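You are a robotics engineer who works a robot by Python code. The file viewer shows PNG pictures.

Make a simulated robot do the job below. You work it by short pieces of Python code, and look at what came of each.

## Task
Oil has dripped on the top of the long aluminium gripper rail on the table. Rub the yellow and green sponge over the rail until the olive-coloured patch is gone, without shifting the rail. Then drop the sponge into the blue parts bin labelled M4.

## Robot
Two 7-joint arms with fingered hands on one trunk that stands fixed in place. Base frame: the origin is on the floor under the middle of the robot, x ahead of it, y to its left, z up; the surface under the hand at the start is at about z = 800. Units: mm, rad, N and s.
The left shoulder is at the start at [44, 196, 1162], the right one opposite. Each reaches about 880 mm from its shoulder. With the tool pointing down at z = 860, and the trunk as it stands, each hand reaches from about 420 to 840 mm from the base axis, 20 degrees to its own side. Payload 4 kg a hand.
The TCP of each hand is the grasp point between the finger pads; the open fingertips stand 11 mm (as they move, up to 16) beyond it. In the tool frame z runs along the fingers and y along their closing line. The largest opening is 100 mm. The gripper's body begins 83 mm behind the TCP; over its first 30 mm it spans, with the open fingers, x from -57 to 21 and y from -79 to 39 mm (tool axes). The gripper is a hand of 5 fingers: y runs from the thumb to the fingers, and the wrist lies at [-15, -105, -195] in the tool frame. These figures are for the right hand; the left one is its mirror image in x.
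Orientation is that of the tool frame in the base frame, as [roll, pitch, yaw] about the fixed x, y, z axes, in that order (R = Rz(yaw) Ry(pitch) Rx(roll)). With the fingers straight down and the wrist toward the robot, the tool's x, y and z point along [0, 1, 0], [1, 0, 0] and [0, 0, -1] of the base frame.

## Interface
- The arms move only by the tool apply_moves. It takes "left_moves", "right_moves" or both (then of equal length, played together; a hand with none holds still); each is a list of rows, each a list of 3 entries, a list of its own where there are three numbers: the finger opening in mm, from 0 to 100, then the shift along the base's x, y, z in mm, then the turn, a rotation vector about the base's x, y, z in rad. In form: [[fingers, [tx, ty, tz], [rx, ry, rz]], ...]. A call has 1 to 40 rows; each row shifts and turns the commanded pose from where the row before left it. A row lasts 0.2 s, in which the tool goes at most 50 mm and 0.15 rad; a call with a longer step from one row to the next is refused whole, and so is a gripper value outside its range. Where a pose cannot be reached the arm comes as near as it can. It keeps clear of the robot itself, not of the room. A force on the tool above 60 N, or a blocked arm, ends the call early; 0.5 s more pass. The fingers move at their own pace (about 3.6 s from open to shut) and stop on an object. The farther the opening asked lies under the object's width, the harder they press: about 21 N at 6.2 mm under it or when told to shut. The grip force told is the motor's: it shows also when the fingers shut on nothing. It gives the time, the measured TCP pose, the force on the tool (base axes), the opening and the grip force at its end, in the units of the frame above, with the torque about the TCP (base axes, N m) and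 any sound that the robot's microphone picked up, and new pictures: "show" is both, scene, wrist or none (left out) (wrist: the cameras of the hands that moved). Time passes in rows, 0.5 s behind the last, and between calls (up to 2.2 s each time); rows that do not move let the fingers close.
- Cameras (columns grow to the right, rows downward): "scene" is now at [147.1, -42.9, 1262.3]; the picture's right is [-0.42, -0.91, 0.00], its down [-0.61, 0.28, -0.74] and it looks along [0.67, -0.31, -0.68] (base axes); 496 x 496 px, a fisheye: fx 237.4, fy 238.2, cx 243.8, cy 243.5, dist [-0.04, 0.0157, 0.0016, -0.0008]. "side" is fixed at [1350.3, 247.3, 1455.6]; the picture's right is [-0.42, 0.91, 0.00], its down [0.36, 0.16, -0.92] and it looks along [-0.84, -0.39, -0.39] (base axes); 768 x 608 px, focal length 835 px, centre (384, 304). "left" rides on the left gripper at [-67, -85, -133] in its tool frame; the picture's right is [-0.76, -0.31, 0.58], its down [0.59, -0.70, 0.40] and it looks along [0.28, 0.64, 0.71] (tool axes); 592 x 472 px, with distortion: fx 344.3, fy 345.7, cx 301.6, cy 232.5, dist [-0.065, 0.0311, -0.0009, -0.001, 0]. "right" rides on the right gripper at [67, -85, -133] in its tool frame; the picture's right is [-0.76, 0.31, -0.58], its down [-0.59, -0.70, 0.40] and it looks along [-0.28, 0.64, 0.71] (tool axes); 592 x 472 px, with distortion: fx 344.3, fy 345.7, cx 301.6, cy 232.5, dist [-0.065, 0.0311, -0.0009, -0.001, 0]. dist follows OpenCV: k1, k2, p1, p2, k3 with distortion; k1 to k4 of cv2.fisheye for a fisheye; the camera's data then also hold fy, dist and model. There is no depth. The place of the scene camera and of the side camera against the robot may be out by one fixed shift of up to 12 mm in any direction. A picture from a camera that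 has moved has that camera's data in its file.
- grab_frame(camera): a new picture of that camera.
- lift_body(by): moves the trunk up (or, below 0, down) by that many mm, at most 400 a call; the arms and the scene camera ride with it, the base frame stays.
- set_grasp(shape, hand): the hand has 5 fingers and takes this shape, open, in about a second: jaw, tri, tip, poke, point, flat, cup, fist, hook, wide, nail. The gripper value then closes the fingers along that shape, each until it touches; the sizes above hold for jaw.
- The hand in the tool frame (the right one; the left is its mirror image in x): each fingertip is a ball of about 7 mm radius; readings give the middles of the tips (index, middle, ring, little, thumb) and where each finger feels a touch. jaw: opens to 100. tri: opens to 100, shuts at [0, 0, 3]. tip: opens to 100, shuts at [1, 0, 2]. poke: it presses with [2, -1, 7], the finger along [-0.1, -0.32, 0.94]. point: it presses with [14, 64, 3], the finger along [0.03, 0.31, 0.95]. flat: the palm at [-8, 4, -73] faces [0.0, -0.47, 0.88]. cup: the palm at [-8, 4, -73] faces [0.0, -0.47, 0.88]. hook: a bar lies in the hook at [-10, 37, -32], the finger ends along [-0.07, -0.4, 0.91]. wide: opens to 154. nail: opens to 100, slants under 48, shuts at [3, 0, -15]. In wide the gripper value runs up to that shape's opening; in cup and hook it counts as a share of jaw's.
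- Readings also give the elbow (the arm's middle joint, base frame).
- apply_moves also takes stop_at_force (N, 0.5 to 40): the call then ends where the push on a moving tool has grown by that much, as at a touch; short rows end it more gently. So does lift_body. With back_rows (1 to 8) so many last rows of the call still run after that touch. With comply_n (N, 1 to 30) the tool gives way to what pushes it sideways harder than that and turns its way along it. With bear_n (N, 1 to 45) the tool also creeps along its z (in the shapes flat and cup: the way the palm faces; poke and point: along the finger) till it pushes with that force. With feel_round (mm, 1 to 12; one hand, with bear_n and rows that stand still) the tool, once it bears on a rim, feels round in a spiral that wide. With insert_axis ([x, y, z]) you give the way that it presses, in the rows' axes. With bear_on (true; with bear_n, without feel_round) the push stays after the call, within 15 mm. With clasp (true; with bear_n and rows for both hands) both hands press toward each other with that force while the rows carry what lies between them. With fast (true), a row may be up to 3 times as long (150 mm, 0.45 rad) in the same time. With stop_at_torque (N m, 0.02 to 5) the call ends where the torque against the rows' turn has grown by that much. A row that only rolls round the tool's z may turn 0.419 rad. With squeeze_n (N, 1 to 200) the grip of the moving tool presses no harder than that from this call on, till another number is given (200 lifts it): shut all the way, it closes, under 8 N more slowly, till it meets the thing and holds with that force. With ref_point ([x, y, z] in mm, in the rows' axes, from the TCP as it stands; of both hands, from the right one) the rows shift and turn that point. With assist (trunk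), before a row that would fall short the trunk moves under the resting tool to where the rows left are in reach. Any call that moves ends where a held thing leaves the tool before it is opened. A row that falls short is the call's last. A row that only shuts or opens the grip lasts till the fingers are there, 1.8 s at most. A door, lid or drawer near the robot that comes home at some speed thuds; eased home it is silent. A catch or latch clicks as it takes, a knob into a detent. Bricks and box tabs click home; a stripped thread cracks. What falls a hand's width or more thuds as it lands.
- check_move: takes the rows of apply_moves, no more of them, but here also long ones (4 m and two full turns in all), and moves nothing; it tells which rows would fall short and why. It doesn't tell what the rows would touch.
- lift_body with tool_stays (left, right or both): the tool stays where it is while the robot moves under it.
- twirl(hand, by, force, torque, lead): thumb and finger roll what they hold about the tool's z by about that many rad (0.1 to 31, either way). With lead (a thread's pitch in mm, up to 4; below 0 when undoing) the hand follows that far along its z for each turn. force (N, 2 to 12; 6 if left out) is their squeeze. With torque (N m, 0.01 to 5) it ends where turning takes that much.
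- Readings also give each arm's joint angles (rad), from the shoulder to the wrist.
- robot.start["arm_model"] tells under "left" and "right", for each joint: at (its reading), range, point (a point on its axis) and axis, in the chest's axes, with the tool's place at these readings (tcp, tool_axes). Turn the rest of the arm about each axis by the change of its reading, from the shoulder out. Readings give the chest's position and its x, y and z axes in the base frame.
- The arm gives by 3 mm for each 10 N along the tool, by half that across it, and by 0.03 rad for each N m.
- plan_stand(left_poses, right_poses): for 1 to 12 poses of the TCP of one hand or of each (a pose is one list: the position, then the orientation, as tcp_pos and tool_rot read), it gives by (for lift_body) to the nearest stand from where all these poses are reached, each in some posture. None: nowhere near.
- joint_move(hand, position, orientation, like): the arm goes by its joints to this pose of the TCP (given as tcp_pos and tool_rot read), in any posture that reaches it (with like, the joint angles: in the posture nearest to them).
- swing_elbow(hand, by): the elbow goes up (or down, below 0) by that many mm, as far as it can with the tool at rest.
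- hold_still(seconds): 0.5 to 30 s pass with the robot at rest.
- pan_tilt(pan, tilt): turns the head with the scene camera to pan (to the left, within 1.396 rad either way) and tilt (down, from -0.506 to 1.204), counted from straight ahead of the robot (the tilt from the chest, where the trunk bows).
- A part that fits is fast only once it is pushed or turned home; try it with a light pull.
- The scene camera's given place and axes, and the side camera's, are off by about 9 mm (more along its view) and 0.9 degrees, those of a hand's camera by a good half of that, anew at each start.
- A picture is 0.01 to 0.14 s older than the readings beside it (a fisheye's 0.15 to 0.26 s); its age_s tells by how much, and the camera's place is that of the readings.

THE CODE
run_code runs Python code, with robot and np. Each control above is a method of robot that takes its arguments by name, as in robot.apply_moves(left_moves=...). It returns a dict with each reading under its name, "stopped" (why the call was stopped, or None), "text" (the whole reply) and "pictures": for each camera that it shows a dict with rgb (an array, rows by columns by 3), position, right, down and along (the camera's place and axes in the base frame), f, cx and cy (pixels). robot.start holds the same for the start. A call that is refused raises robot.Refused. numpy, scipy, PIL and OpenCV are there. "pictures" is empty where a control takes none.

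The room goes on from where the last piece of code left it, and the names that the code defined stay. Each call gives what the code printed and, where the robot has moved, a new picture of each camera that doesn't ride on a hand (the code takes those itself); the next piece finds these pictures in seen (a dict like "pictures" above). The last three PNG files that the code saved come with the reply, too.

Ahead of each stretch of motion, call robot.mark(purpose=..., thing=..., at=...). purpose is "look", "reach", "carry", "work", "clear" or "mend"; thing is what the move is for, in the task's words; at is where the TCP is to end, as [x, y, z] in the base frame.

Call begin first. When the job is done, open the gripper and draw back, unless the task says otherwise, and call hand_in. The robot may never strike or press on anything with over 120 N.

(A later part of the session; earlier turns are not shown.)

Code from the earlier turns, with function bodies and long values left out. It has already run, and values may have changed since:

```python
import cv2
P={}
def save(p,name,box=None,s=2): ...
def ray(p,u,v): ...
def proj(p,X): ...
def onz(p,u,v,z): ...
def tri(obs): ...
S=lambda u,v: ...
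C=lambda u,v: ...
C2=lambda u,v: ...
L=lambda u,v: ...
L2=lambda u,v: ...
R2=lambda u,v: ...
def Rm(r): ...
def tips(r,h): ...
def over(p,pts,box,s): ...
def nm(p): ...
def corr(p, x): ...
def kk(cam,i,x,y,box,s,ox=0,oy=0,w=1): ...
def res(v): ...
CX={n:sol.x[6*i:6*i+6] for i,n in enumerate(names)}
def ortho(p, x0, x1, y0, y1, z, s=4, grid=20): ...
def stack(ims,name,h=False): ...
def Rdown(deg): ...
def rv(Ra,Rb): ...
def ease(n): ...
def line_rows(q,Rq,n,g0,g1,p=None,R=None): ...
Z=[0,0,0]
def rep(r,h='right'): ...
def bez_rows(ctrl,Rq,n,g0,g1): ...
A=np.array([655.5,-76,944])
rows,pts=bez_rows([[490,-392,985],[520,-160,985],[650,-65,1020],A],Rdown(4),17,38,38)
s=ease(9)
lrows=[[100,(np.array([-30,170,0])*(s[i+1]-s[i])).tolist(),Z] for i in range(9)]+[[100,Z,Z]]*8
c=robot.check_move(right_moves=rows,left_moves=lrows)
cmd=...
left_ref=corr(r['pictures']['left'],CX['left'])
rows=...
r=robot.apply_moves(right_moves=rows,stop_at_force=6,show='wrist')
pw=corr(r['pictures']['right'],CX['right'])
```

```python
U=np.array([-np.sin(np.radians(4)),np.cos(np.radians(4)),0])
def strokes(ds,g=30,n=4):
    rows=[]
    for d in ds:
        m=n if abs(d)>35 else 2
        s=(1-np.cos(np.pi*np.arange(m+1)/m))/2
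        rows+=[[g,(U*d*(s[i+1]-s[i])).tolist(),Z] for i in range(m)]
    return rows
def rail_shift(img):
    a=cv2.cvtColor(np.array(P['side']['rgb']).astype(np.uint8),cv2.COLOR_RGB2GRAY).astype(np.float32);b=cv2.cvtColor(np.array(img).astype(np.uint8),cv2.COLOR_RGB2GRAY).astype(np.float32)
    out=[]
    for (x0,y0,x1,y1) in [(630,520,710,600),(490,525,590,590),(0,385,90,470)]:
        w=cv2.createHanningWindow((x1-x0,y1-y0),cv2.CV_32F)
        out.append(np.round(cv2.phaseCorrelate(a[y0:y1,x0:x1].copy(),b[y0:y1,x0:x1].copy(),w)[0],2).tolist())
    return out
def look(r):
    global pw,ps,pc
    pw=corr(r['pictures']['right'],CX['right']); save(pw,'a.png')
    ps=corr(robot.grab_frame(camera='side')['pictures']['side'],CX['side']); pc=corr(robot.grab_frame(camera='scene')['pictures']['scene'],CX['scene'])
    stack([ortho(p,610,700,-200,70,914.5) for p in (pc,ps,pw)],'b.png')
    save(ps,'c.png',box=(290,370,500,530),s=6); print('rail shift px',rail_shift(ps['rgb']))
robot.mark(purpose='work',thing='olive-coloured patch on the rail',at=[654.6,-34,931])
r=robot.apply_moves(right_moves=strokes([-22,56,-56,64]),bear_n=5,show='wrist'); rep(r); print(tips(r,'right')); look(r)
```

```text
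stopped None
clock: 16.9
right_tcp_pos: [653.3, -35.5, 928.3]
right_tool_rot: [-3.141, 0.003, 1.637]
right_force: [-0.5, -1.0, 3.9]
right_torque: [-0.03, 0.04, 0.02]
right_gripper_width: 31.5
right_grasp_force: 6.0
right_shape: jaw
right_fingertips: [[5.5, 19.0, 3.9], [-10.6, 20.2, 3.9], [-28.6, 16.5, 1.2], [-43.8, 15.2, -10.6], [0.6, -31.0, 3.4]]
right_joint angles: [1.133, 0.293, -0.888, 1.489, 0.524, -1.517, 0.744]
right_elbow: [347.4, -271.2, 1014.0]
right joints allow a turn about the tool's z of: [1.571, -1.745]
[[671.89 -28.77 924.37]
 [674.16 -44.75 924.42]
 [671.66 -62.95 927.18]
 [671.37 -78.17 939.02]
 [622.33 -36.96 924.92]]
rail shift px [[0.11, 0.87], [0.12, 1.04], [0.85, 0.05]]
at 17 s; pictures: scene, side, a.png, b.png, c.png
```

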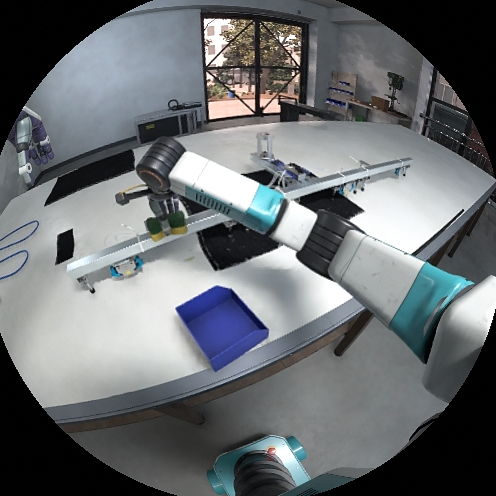

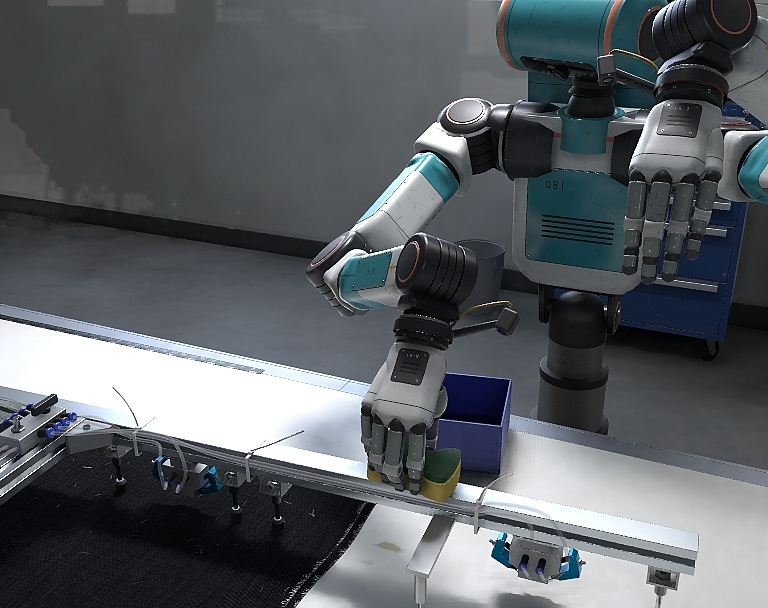

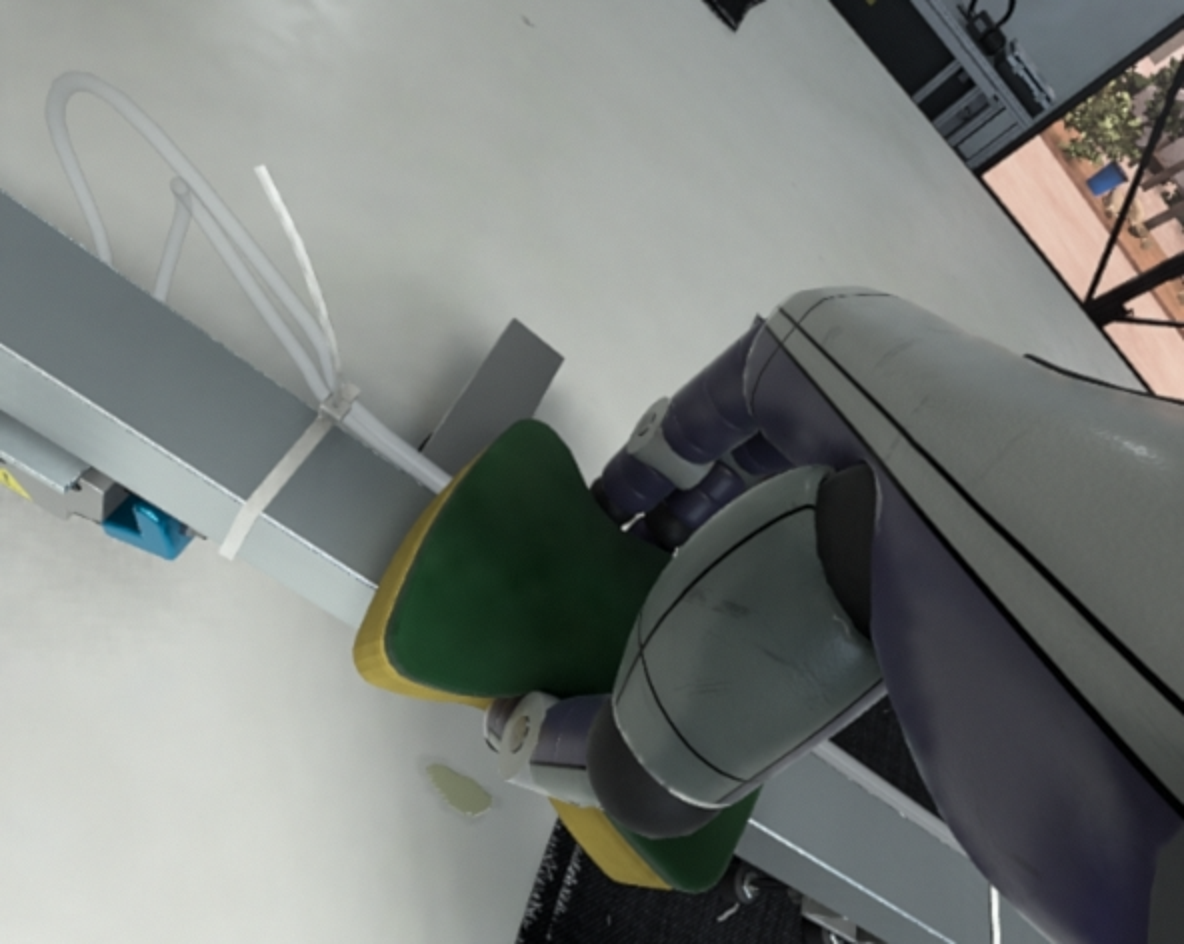

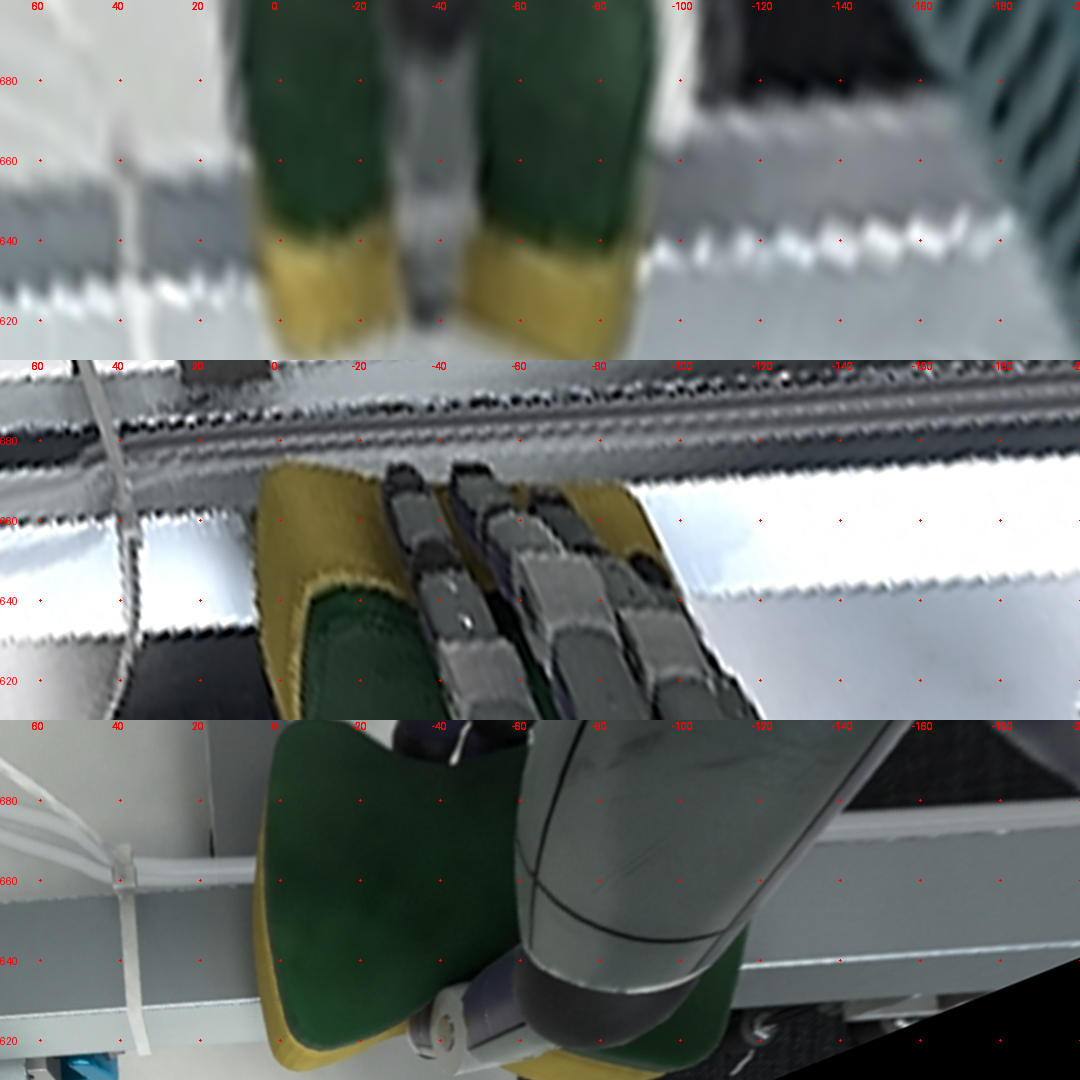

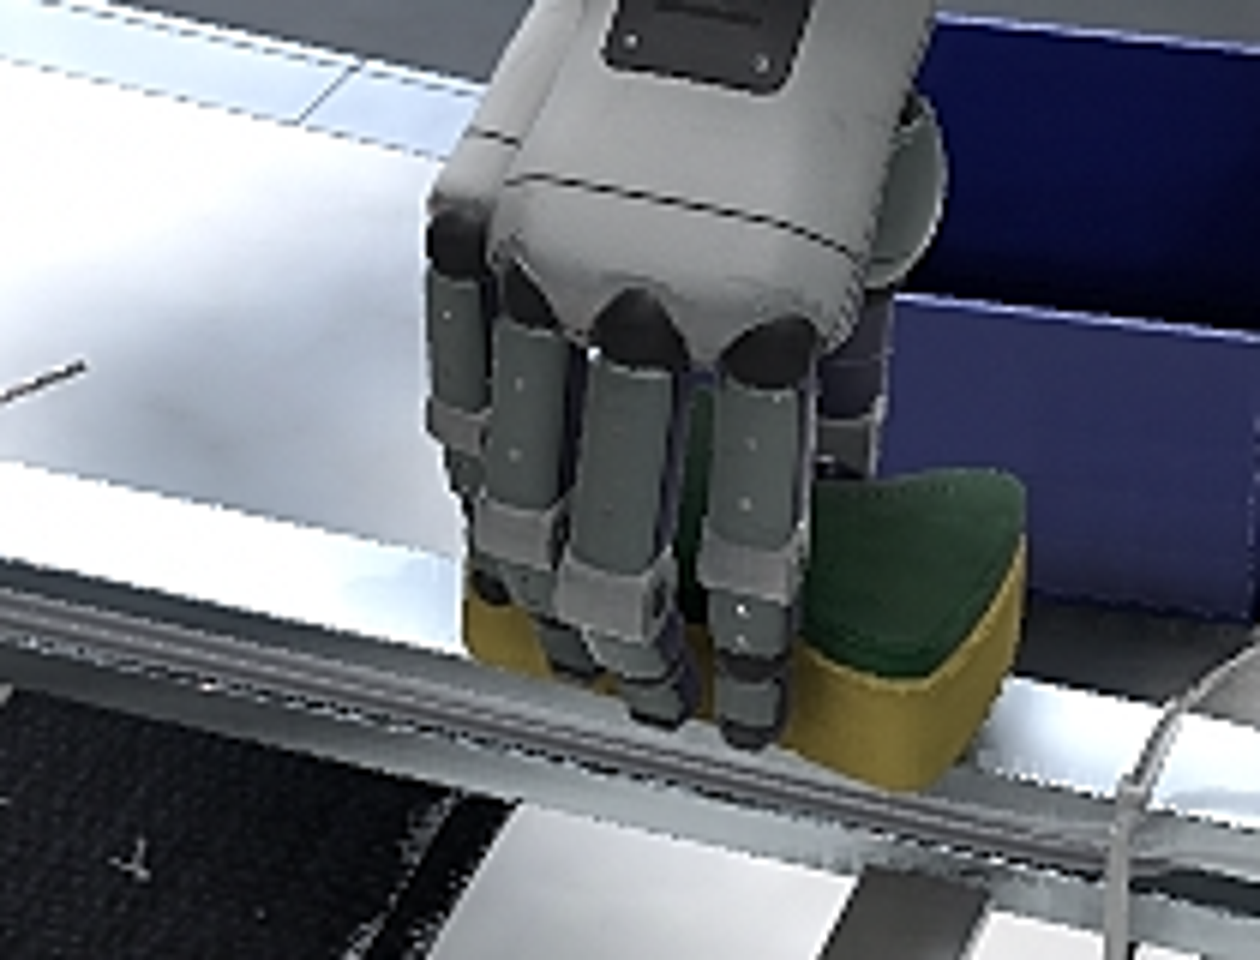

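```python
def shifts(a,b,boxes):
    a=cv2.cvtColor(np.array(a).astype(np.uint8),cv2.COLOR_RGB2GRAY).astype(np.float32);b=cv2.cvtColor(np.array(b).astype(np.uint8),cv2.COLOR_RGB2GRAY).astype(np.float32)
    for k,(x0,y0,x1,y1) in boxes.items():
        M=np.eye(2,3,dtype=np.float32)
        try: cc,M=cv2.findTransformECC(a[y0:y1,x0:x1].copy(),b[y0:y1,x0:x1].copy(),M,cv2.MOTION_TRANSLATION); print(k,M[:,2],round(cc,3))
        except Exception as e: print(k,'fail')
BX={'rail end':(670,525,710,580),'foot':(645,585,675,608),'clamp':(490,528,590,590),'manifold':(0,390,80,460),'foot2':(268,505,290,532),'foot3':(112,470,130,492),'bin':(485,372,518,400),'mat':(275,560,335,606),'cart':(640,300,730,365),'ruler':(20,310,100,345)}
shifts(P['side']['rgb'],ps['rgb'],BX)
pl=robot.grab_frame(camera='left')['pictures']['left']
BL={'rail end':(345,335,390,375),'foot':(398,346,420,368),'plate':(465,170,500,200),'foot b':(485,207,505,225),'mat':(445,60,490,100),'mat2':(290,270,325,310)}
shifts(left_ref['rgb'],pl['rgb'],BL)
BC={'rail r end':(390,152,418,180),'post':(252,128,278,160),'l end':(60,255,100,295),'bin':(170,300,200,340)}
shifts(P['scene']['rgb'],pc['rgb'],BC)
```

```text
rail end [-0.03  1.07] 0.966
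foot [-0.18  1.07] 0.977
clamp [0.01 0.99] 0.995
manifold [0.52 0.19] 0.993
foot2 [0.24 0.83] 0.969
foot3 [-0.14  0.67] 0.882
bin [ 0.01 -0.  ] 1.0
mat [ 0.17 -0.22] 0.997
cart [-0.01  0.01] 0.999
ruler [-0.    0.02] 1.0
rail end [1.35 0.12] 0.95
foot [ 0.52 -0.06] 0.988
plate [-0.59  0.31] 0.92
foot b [ 0.39 -0.47] 0.839
mat [0.24 0.01] 1.0
mat2 [ 0.29 -0.23] 0.991
rail r end [-0.01  0.22] 0.922
post [0.14 0.41] 0.922
l end [0.47 0.27] 0.906
bin [ 0.06 -0.04] 1.0
at 17 s; pictures: none, as the robot has not moved
```

```python
robot.mark(purpose='work',thing='olive-coloured patch on the rail',at=[658,-97,928])
r=robot.apply_moves(right_moves=strokes([-63]),bear_n=4.5,show='wrist'); rep(r); print(tips(r,'right')); look(r)
shifts(P['side']['rgb'],ps['rgb'],BX)
```

```text
stopped None
clock: 18.2
right_tcp_pos: [658.8, -95.6, 928.7]
right_tool_rot: [-3.141, 0.0, 1.636]
right_force: [-0.8, 1.9, 4.7]
right_torque: [-0.01, 0.04, -0.03]
right_gripper_width: 28.5
right_grasp_force: 0.5
right_shape: jaw
right_fingertips: [[6.3, 20.1, 4.4], [-10.6, 20.2, 3.9], [-28.6, 16.5, 1.2], [-43.8, 15.2, -10.6], [2.9, -33.5, 4.3]]
right_joint angles: [1.101, 0.415, -0.829, 1.532, 0.583, -1.484, 0.665]
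right_elbow: [329.5, -314.9, 1013.2]
right joints allow a turn about the tool's z of: [1.92, -1.745]
[[ 678.44  -88.    924.29]
 [ 679.65 -104.86  924.79]
 [ 677.13 -123.06  927.49]
 [ 676.83 -138.32  939.29]
 [ 625.18  -94.89  924.42]]
rail shift px [[0.29, 0.89], [0.07, 0.93], [0.81, 0.02]]
rail end [-0.    0.81] 0.967
foot [-0.18  1.03] 0.974
clamp [0.02 0.9 ] 0.996
manifold [0.55 0.13] 0.994
foot2 [0.25 0.84] 0.973
foot3 [-0.19  0.65] 0.877
bin [-0.01 -0.02] 1.0
mat [-0.51  0.23] 0.96
cart [ 0.01 -0.01] 0.999
ruler [-0.01  0.02] 1.0
at 18 s; pictures: scene, side, a.png, b.png, c.png
```

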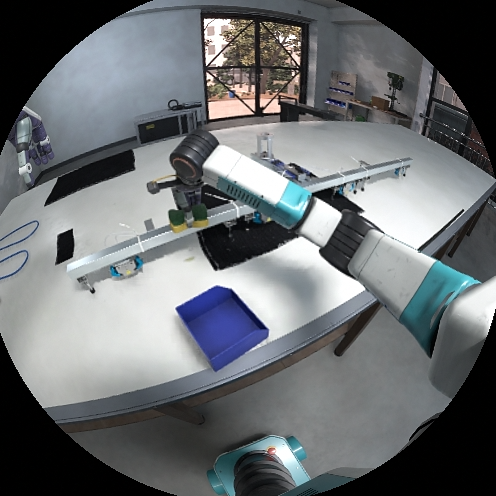

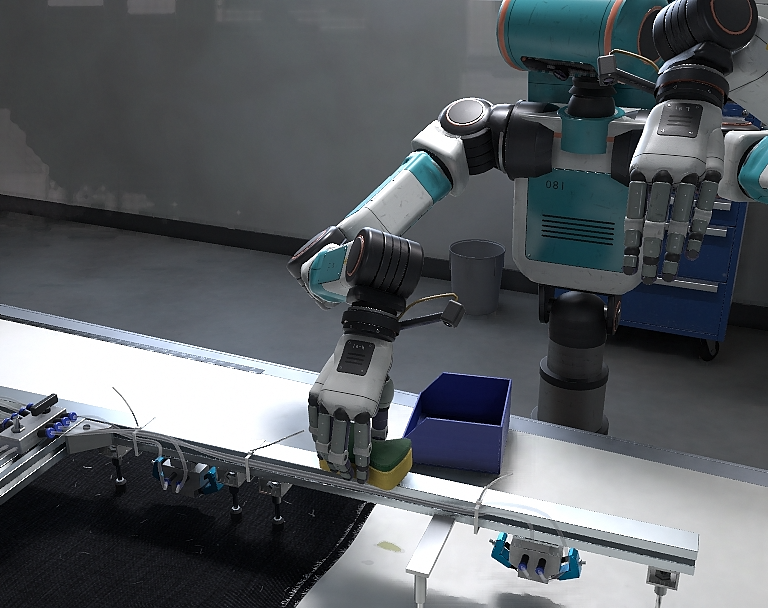

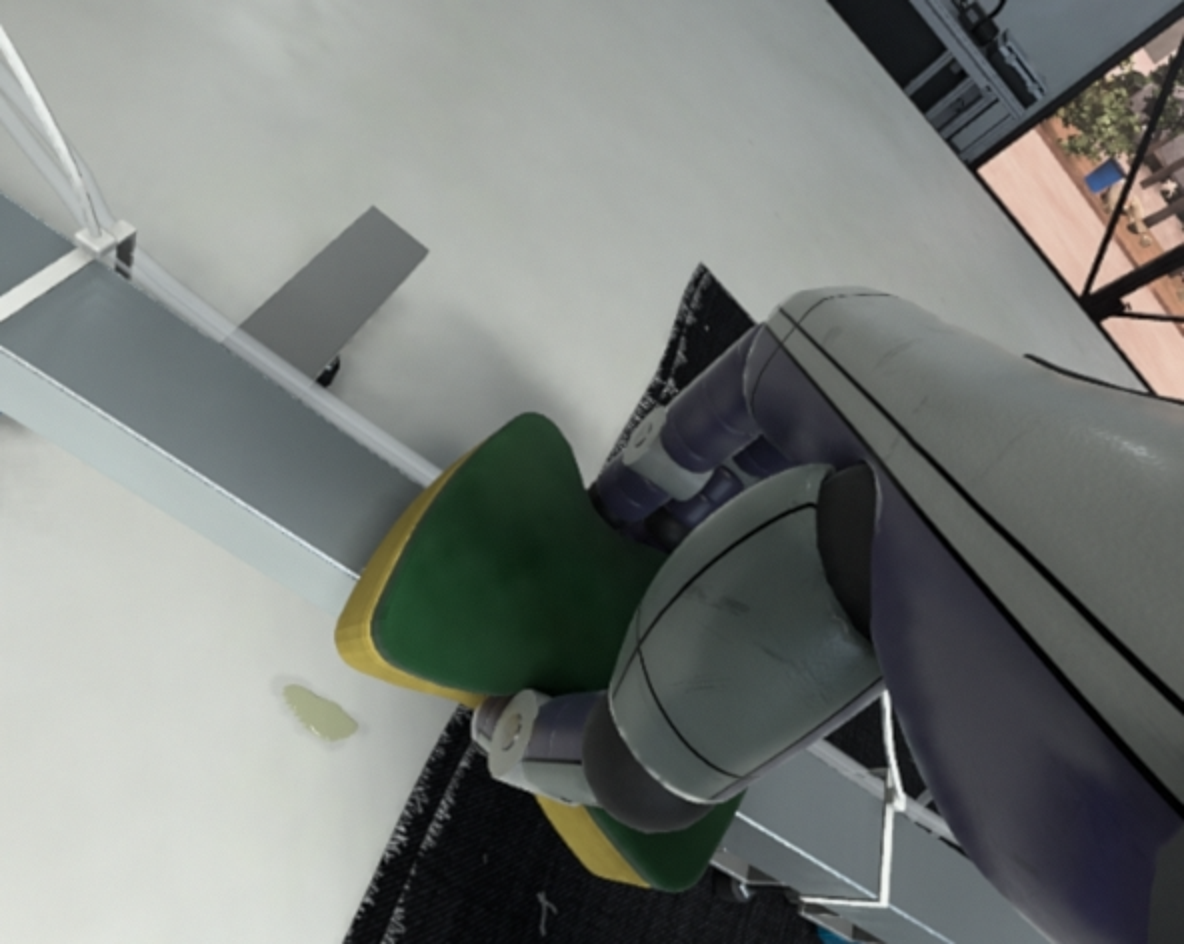

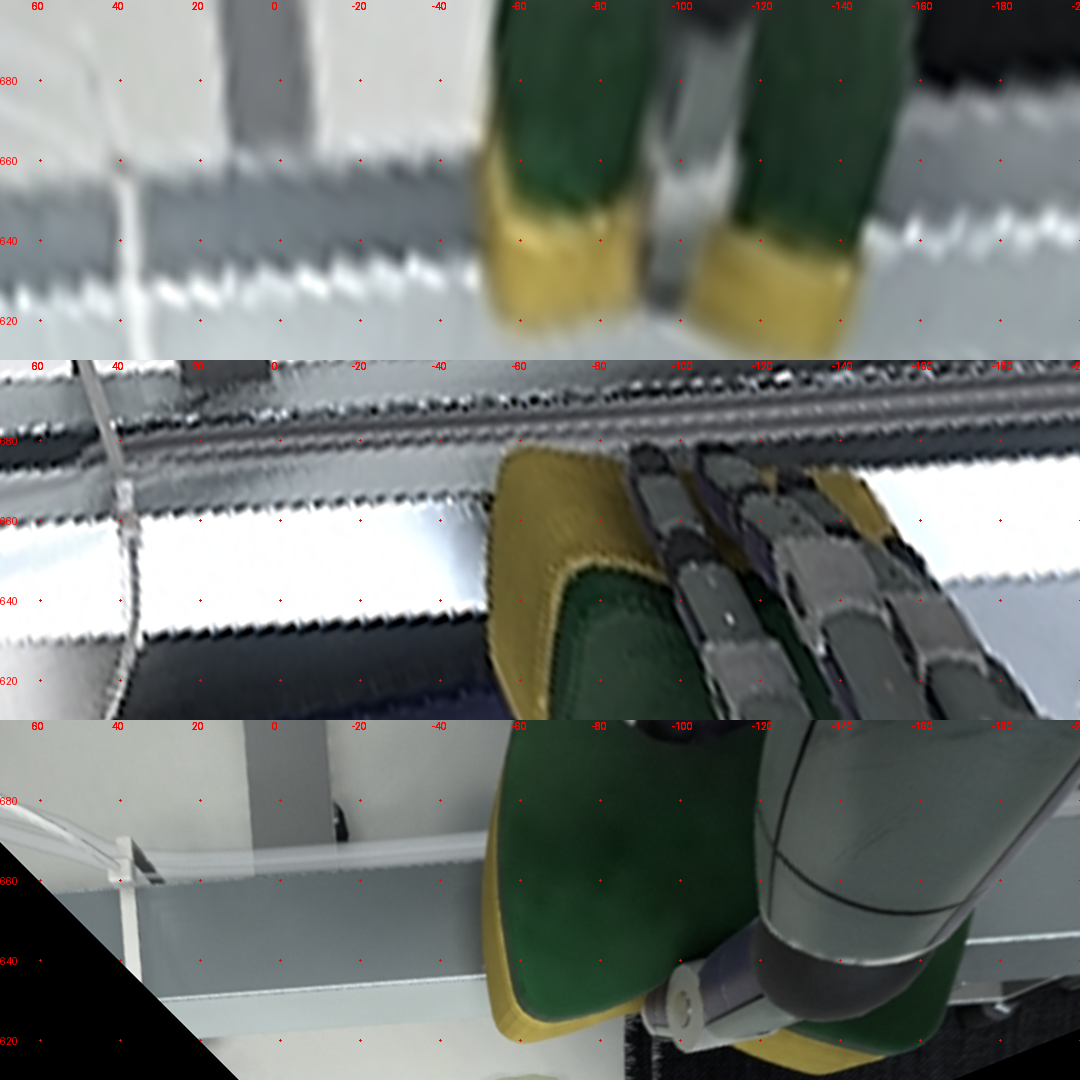

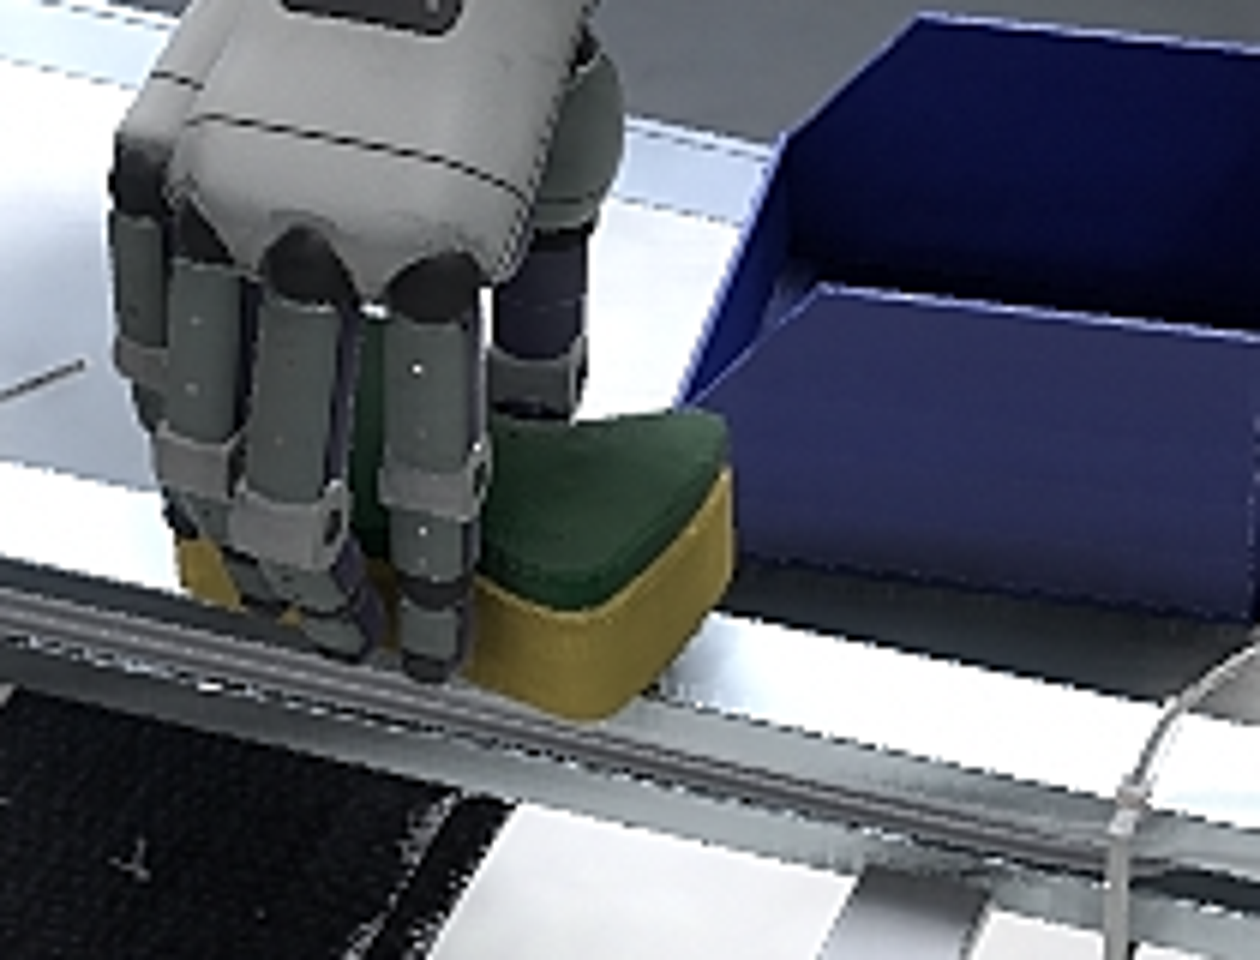

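```python
cmd={'p':np.array(r['right_tcp_pos'])+[0,-1,-1.5],'R':Rdown(4)}
M1=np.array([540,-98,957.])
rows,pts=bez_rows([[659,-94,965],[630,-95,964],M1],Rdown(7),7,30,30); print(pts)
keep=dict(cmd); cmd={'p':M1,'R':Rdown(7)}
B=np.array([390,-78,852.])
rows2,pts2=bez_rows([[420,-84,945],[385,-77,950],B],Rdown(11.8),11,30,30); print(pts2); cmd=keep
c=robot.check_move(right_moves=rows+rows2);print(c['text'])
robot.mark(purpose='carry',thing='sponge to the blue parts bin labelled M4',at=B.tolist())
r=robot.apply_moves(right_moves=rows,show='wrist'); rep(r); look(r); cmd={'p':M1,'R':Rdown(7)}
shifts(P['side']['rgb'],ps['rgb'],BX)
```

```text
[[658.8  -96.6  927.2 ]
 [658.37 -96.09 934.86]
 [649.65 -95.17 952.12]
 [624.11 -95.38 960.16]
 [594.56 -96.21 960.54]
 [567.47 -97.09 959.04]
 [547.67 -97.74 957.59]
 [540.   -98.   957.  ]]
[[540.   -98.   957.  ]
 [534.93 -97.41 956.5 ]
 [521.04 -95.76 955.16]
 [500.28 -93.25 953.2 ]
 [474.67 -90.04 950.51]
 [446.31 -86.32 946.15]
 [418.26 -82.39 936.82]
 [398.15 -79.33 916.88]
 [390.92 -78.14 892.11]
 [389.55 -77.91 871.17]
 [389.77 -77.95 857.12]
 [390.   -78.   852.  ]]
every row is in reach
right fingertips at the last pose, as now bent (base frame): [[408.0, -69.0, 846.0], [412.0, -86.0, 846.0], [411.0, -103.0, 849.0], [413.0, -118.0, 861.0], [357.0, -83.0, 846.0]]
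stopped None
clock: 20.1
right_tcp_pos: [538.2, -97.2, 952.8]
right_tool_rot: [-3.14, 0.002, 1.693]
right_force: [-0.3, -0.1, -0.4]
right_torque: [-0.03, -0.02, 0.0]
right_gripper_width: 30.0
right_grasp_force: 1.7
right_shape: jaw
right_fingertips: [[6.1, 18.7, 3.7], [-11.9, 21.1, 3.9], [-28.6, 16.5, 1.2], [-41.5, 15.2, -11.1], [2.1, -31.1, 3.6]]
right_joint angles: [0.976, 0.56, -0.771, 2.035, 0.635, -1.724, 0.808]
right_elbow: [292.9, -362.2, 990.1]
right joints allow a turn about the tool's z of: [2.094, -3.665]
rail shift px [[0.01, 0.0], [0.09, 0.03], [0.03, 0.0]]
rail end [0.09 0.05] 0.958
foot [-0.02 -0.14] 0.989
clamp [-0.12 -0.02] 0.995
manifold [-0.03  0.01] 1.0
foot2 [-0.07 -0.06] 0.997
foot3 [0.35 0.23] 0.968
bin [ 0.   -0.02] 1.0
mat [ 0.02 -0.01] 1.0
cart [ 0.03 -0.01] 0.999
ruler [-0.02  0.  ] 1.0
at 20 s; pictures: scene, side, a.png, b.png, c.png
```

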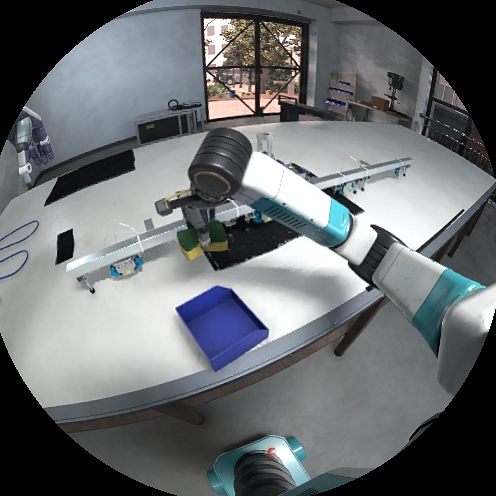

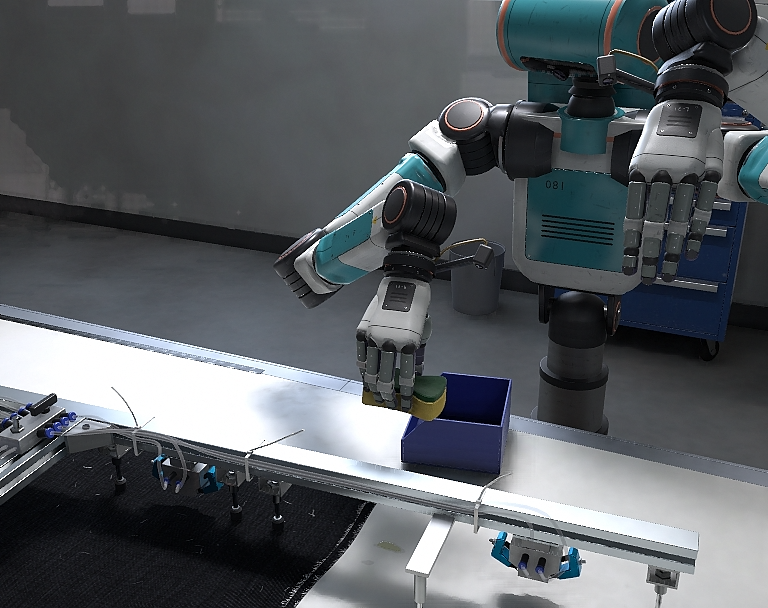

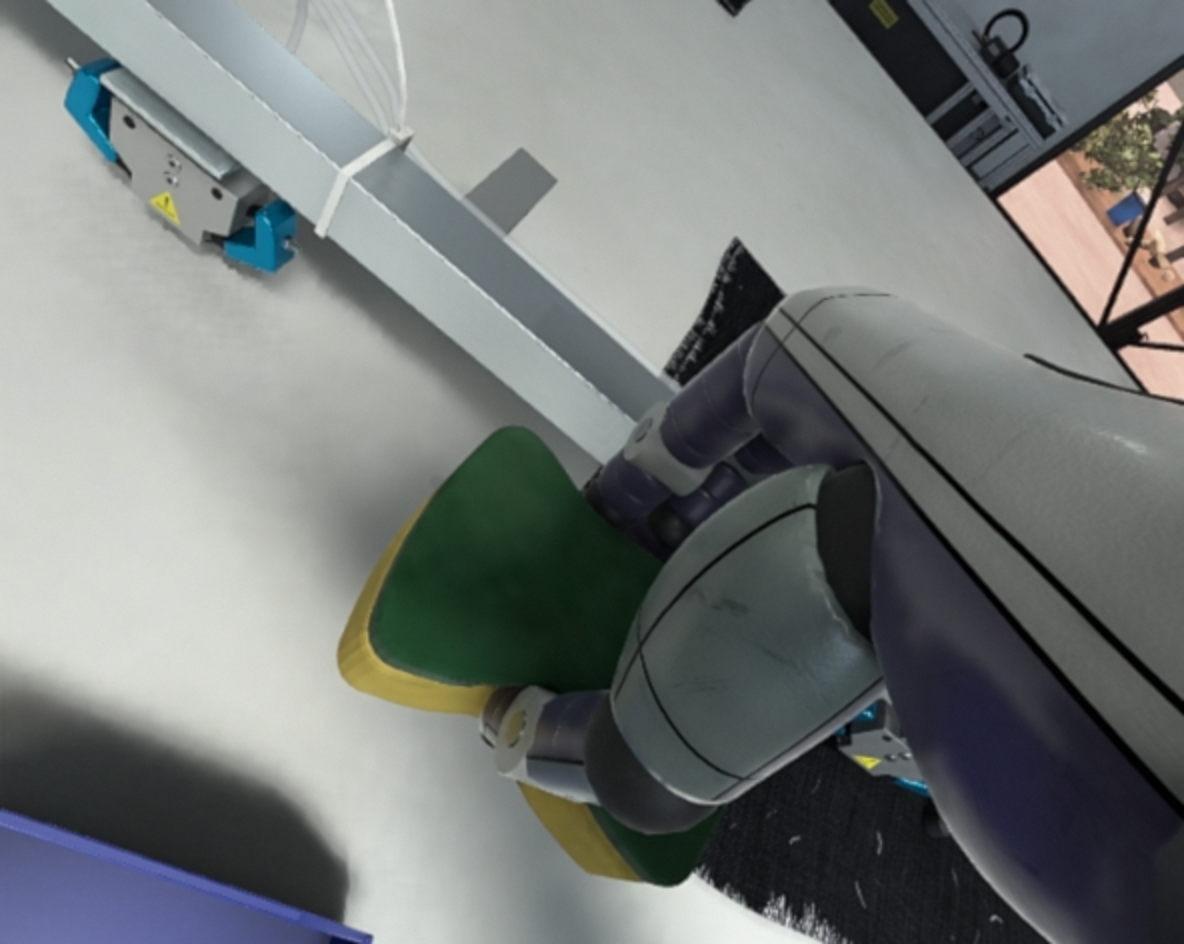

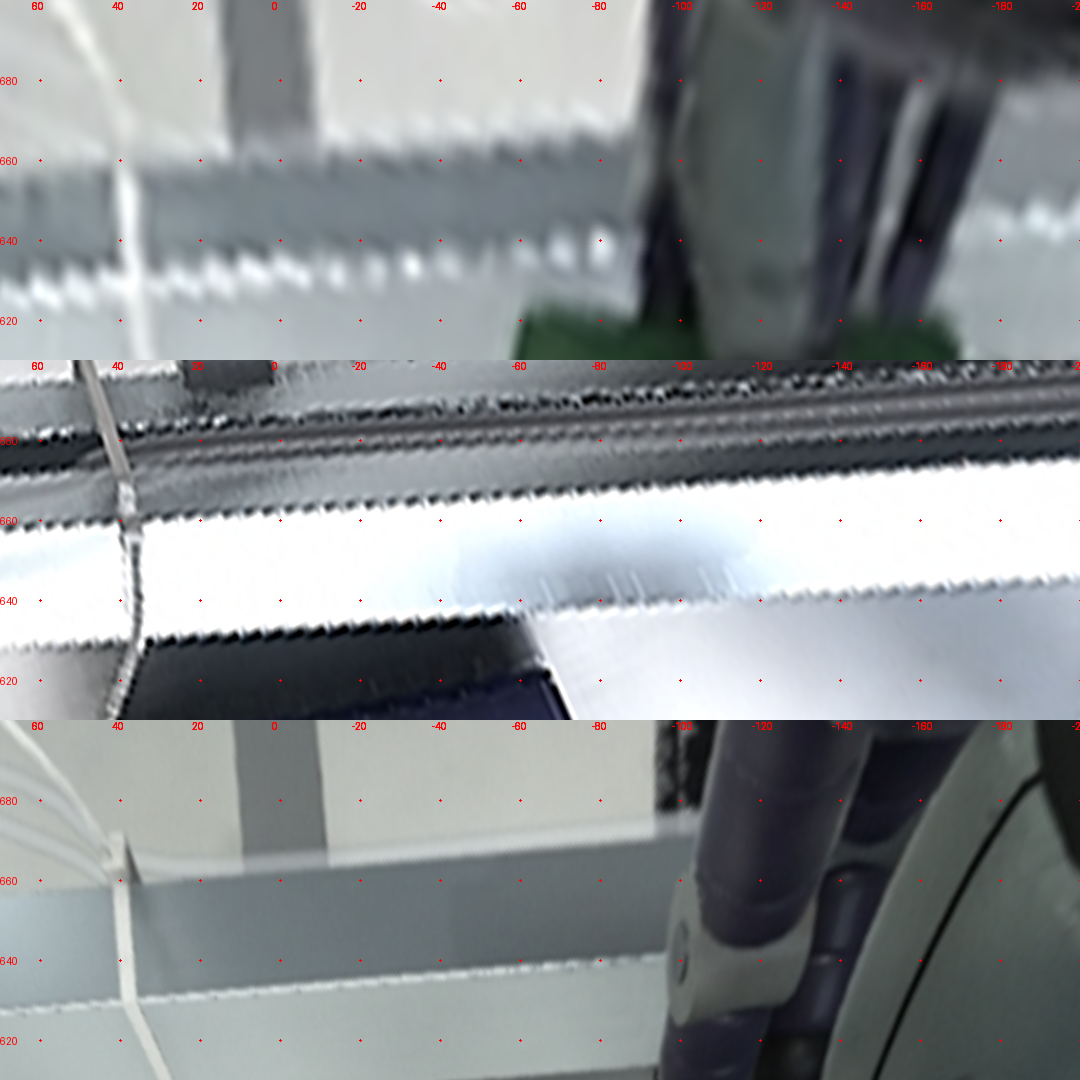

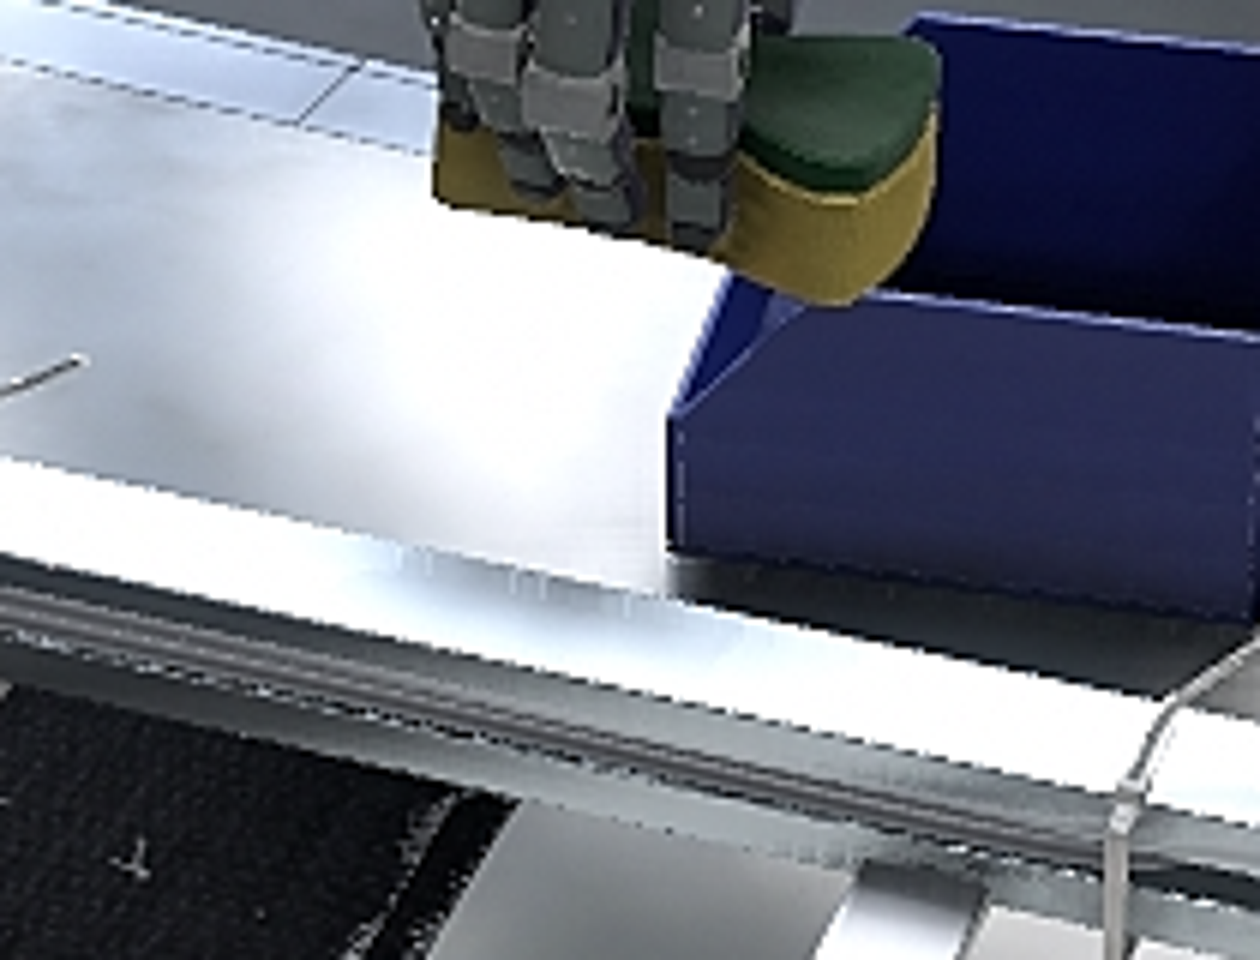

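```python
cmd={'p':np.array(r['right_tcp_pos']),'R':Rdown(7)}
B=np.array([390,-78,853.])
rows2,pts2=bez_rows([[420,-84,945],[385,-77,950],B],Rdown(11.8),10,30,30)
robot.mark(purpose='carry',thing='sponge to the blue parts bin labelled M4',at=B.tolist())
r=robot.apply_moves(right_moves=rows2,show='wrist'); rep(r); look(r); cmd={'p':B,'R':Rdown(11.8)}
stack([over(ps,B,(380,330,530,490),5),over(pc,B,(165,275,285,395),6)],'c.png',h=True)
shifts(P['side']['rgb'],ps['rgb'],{'bin':(470,430,510,476)})
```

```text
stopped None
clock: 22.6
right_tcp_pos: [392.1, -81.1, 854.6]
right_tool_rot: [-3.141, -0.006, 1.779]
right_force: [-0.1, -0.2, -0.1]
right_torque: [0.05, 0.01, 0.0]
right_gripper_width: 29.7
right_grasp_force: 0.8
right_shape: jaw
right_fingertips: [[6.1, 19.5, 3.9], [-11.9, 21.1, 3.9], [-28.6, 16.5, 1.2], [-41.5, 15.2, -11.1], [1.0, -34.2, 4.8]]
right_joint angles: [0.696, 0.738, -1.002, 2.443, 0.408, -1.648, 1.049]
right_elbow: [214.1, -408.6, 951.5]
right joints allow a turn about the tool's z of: [0.349, -4.363]
rail shift px [[-0.01, -0.02], [0.06, -0.0], [0.03, 0.02]]
bin [-0.14 -0.02] 0.989
at 23 s; pictures: scene, side, a.png, b.png, c.png
```

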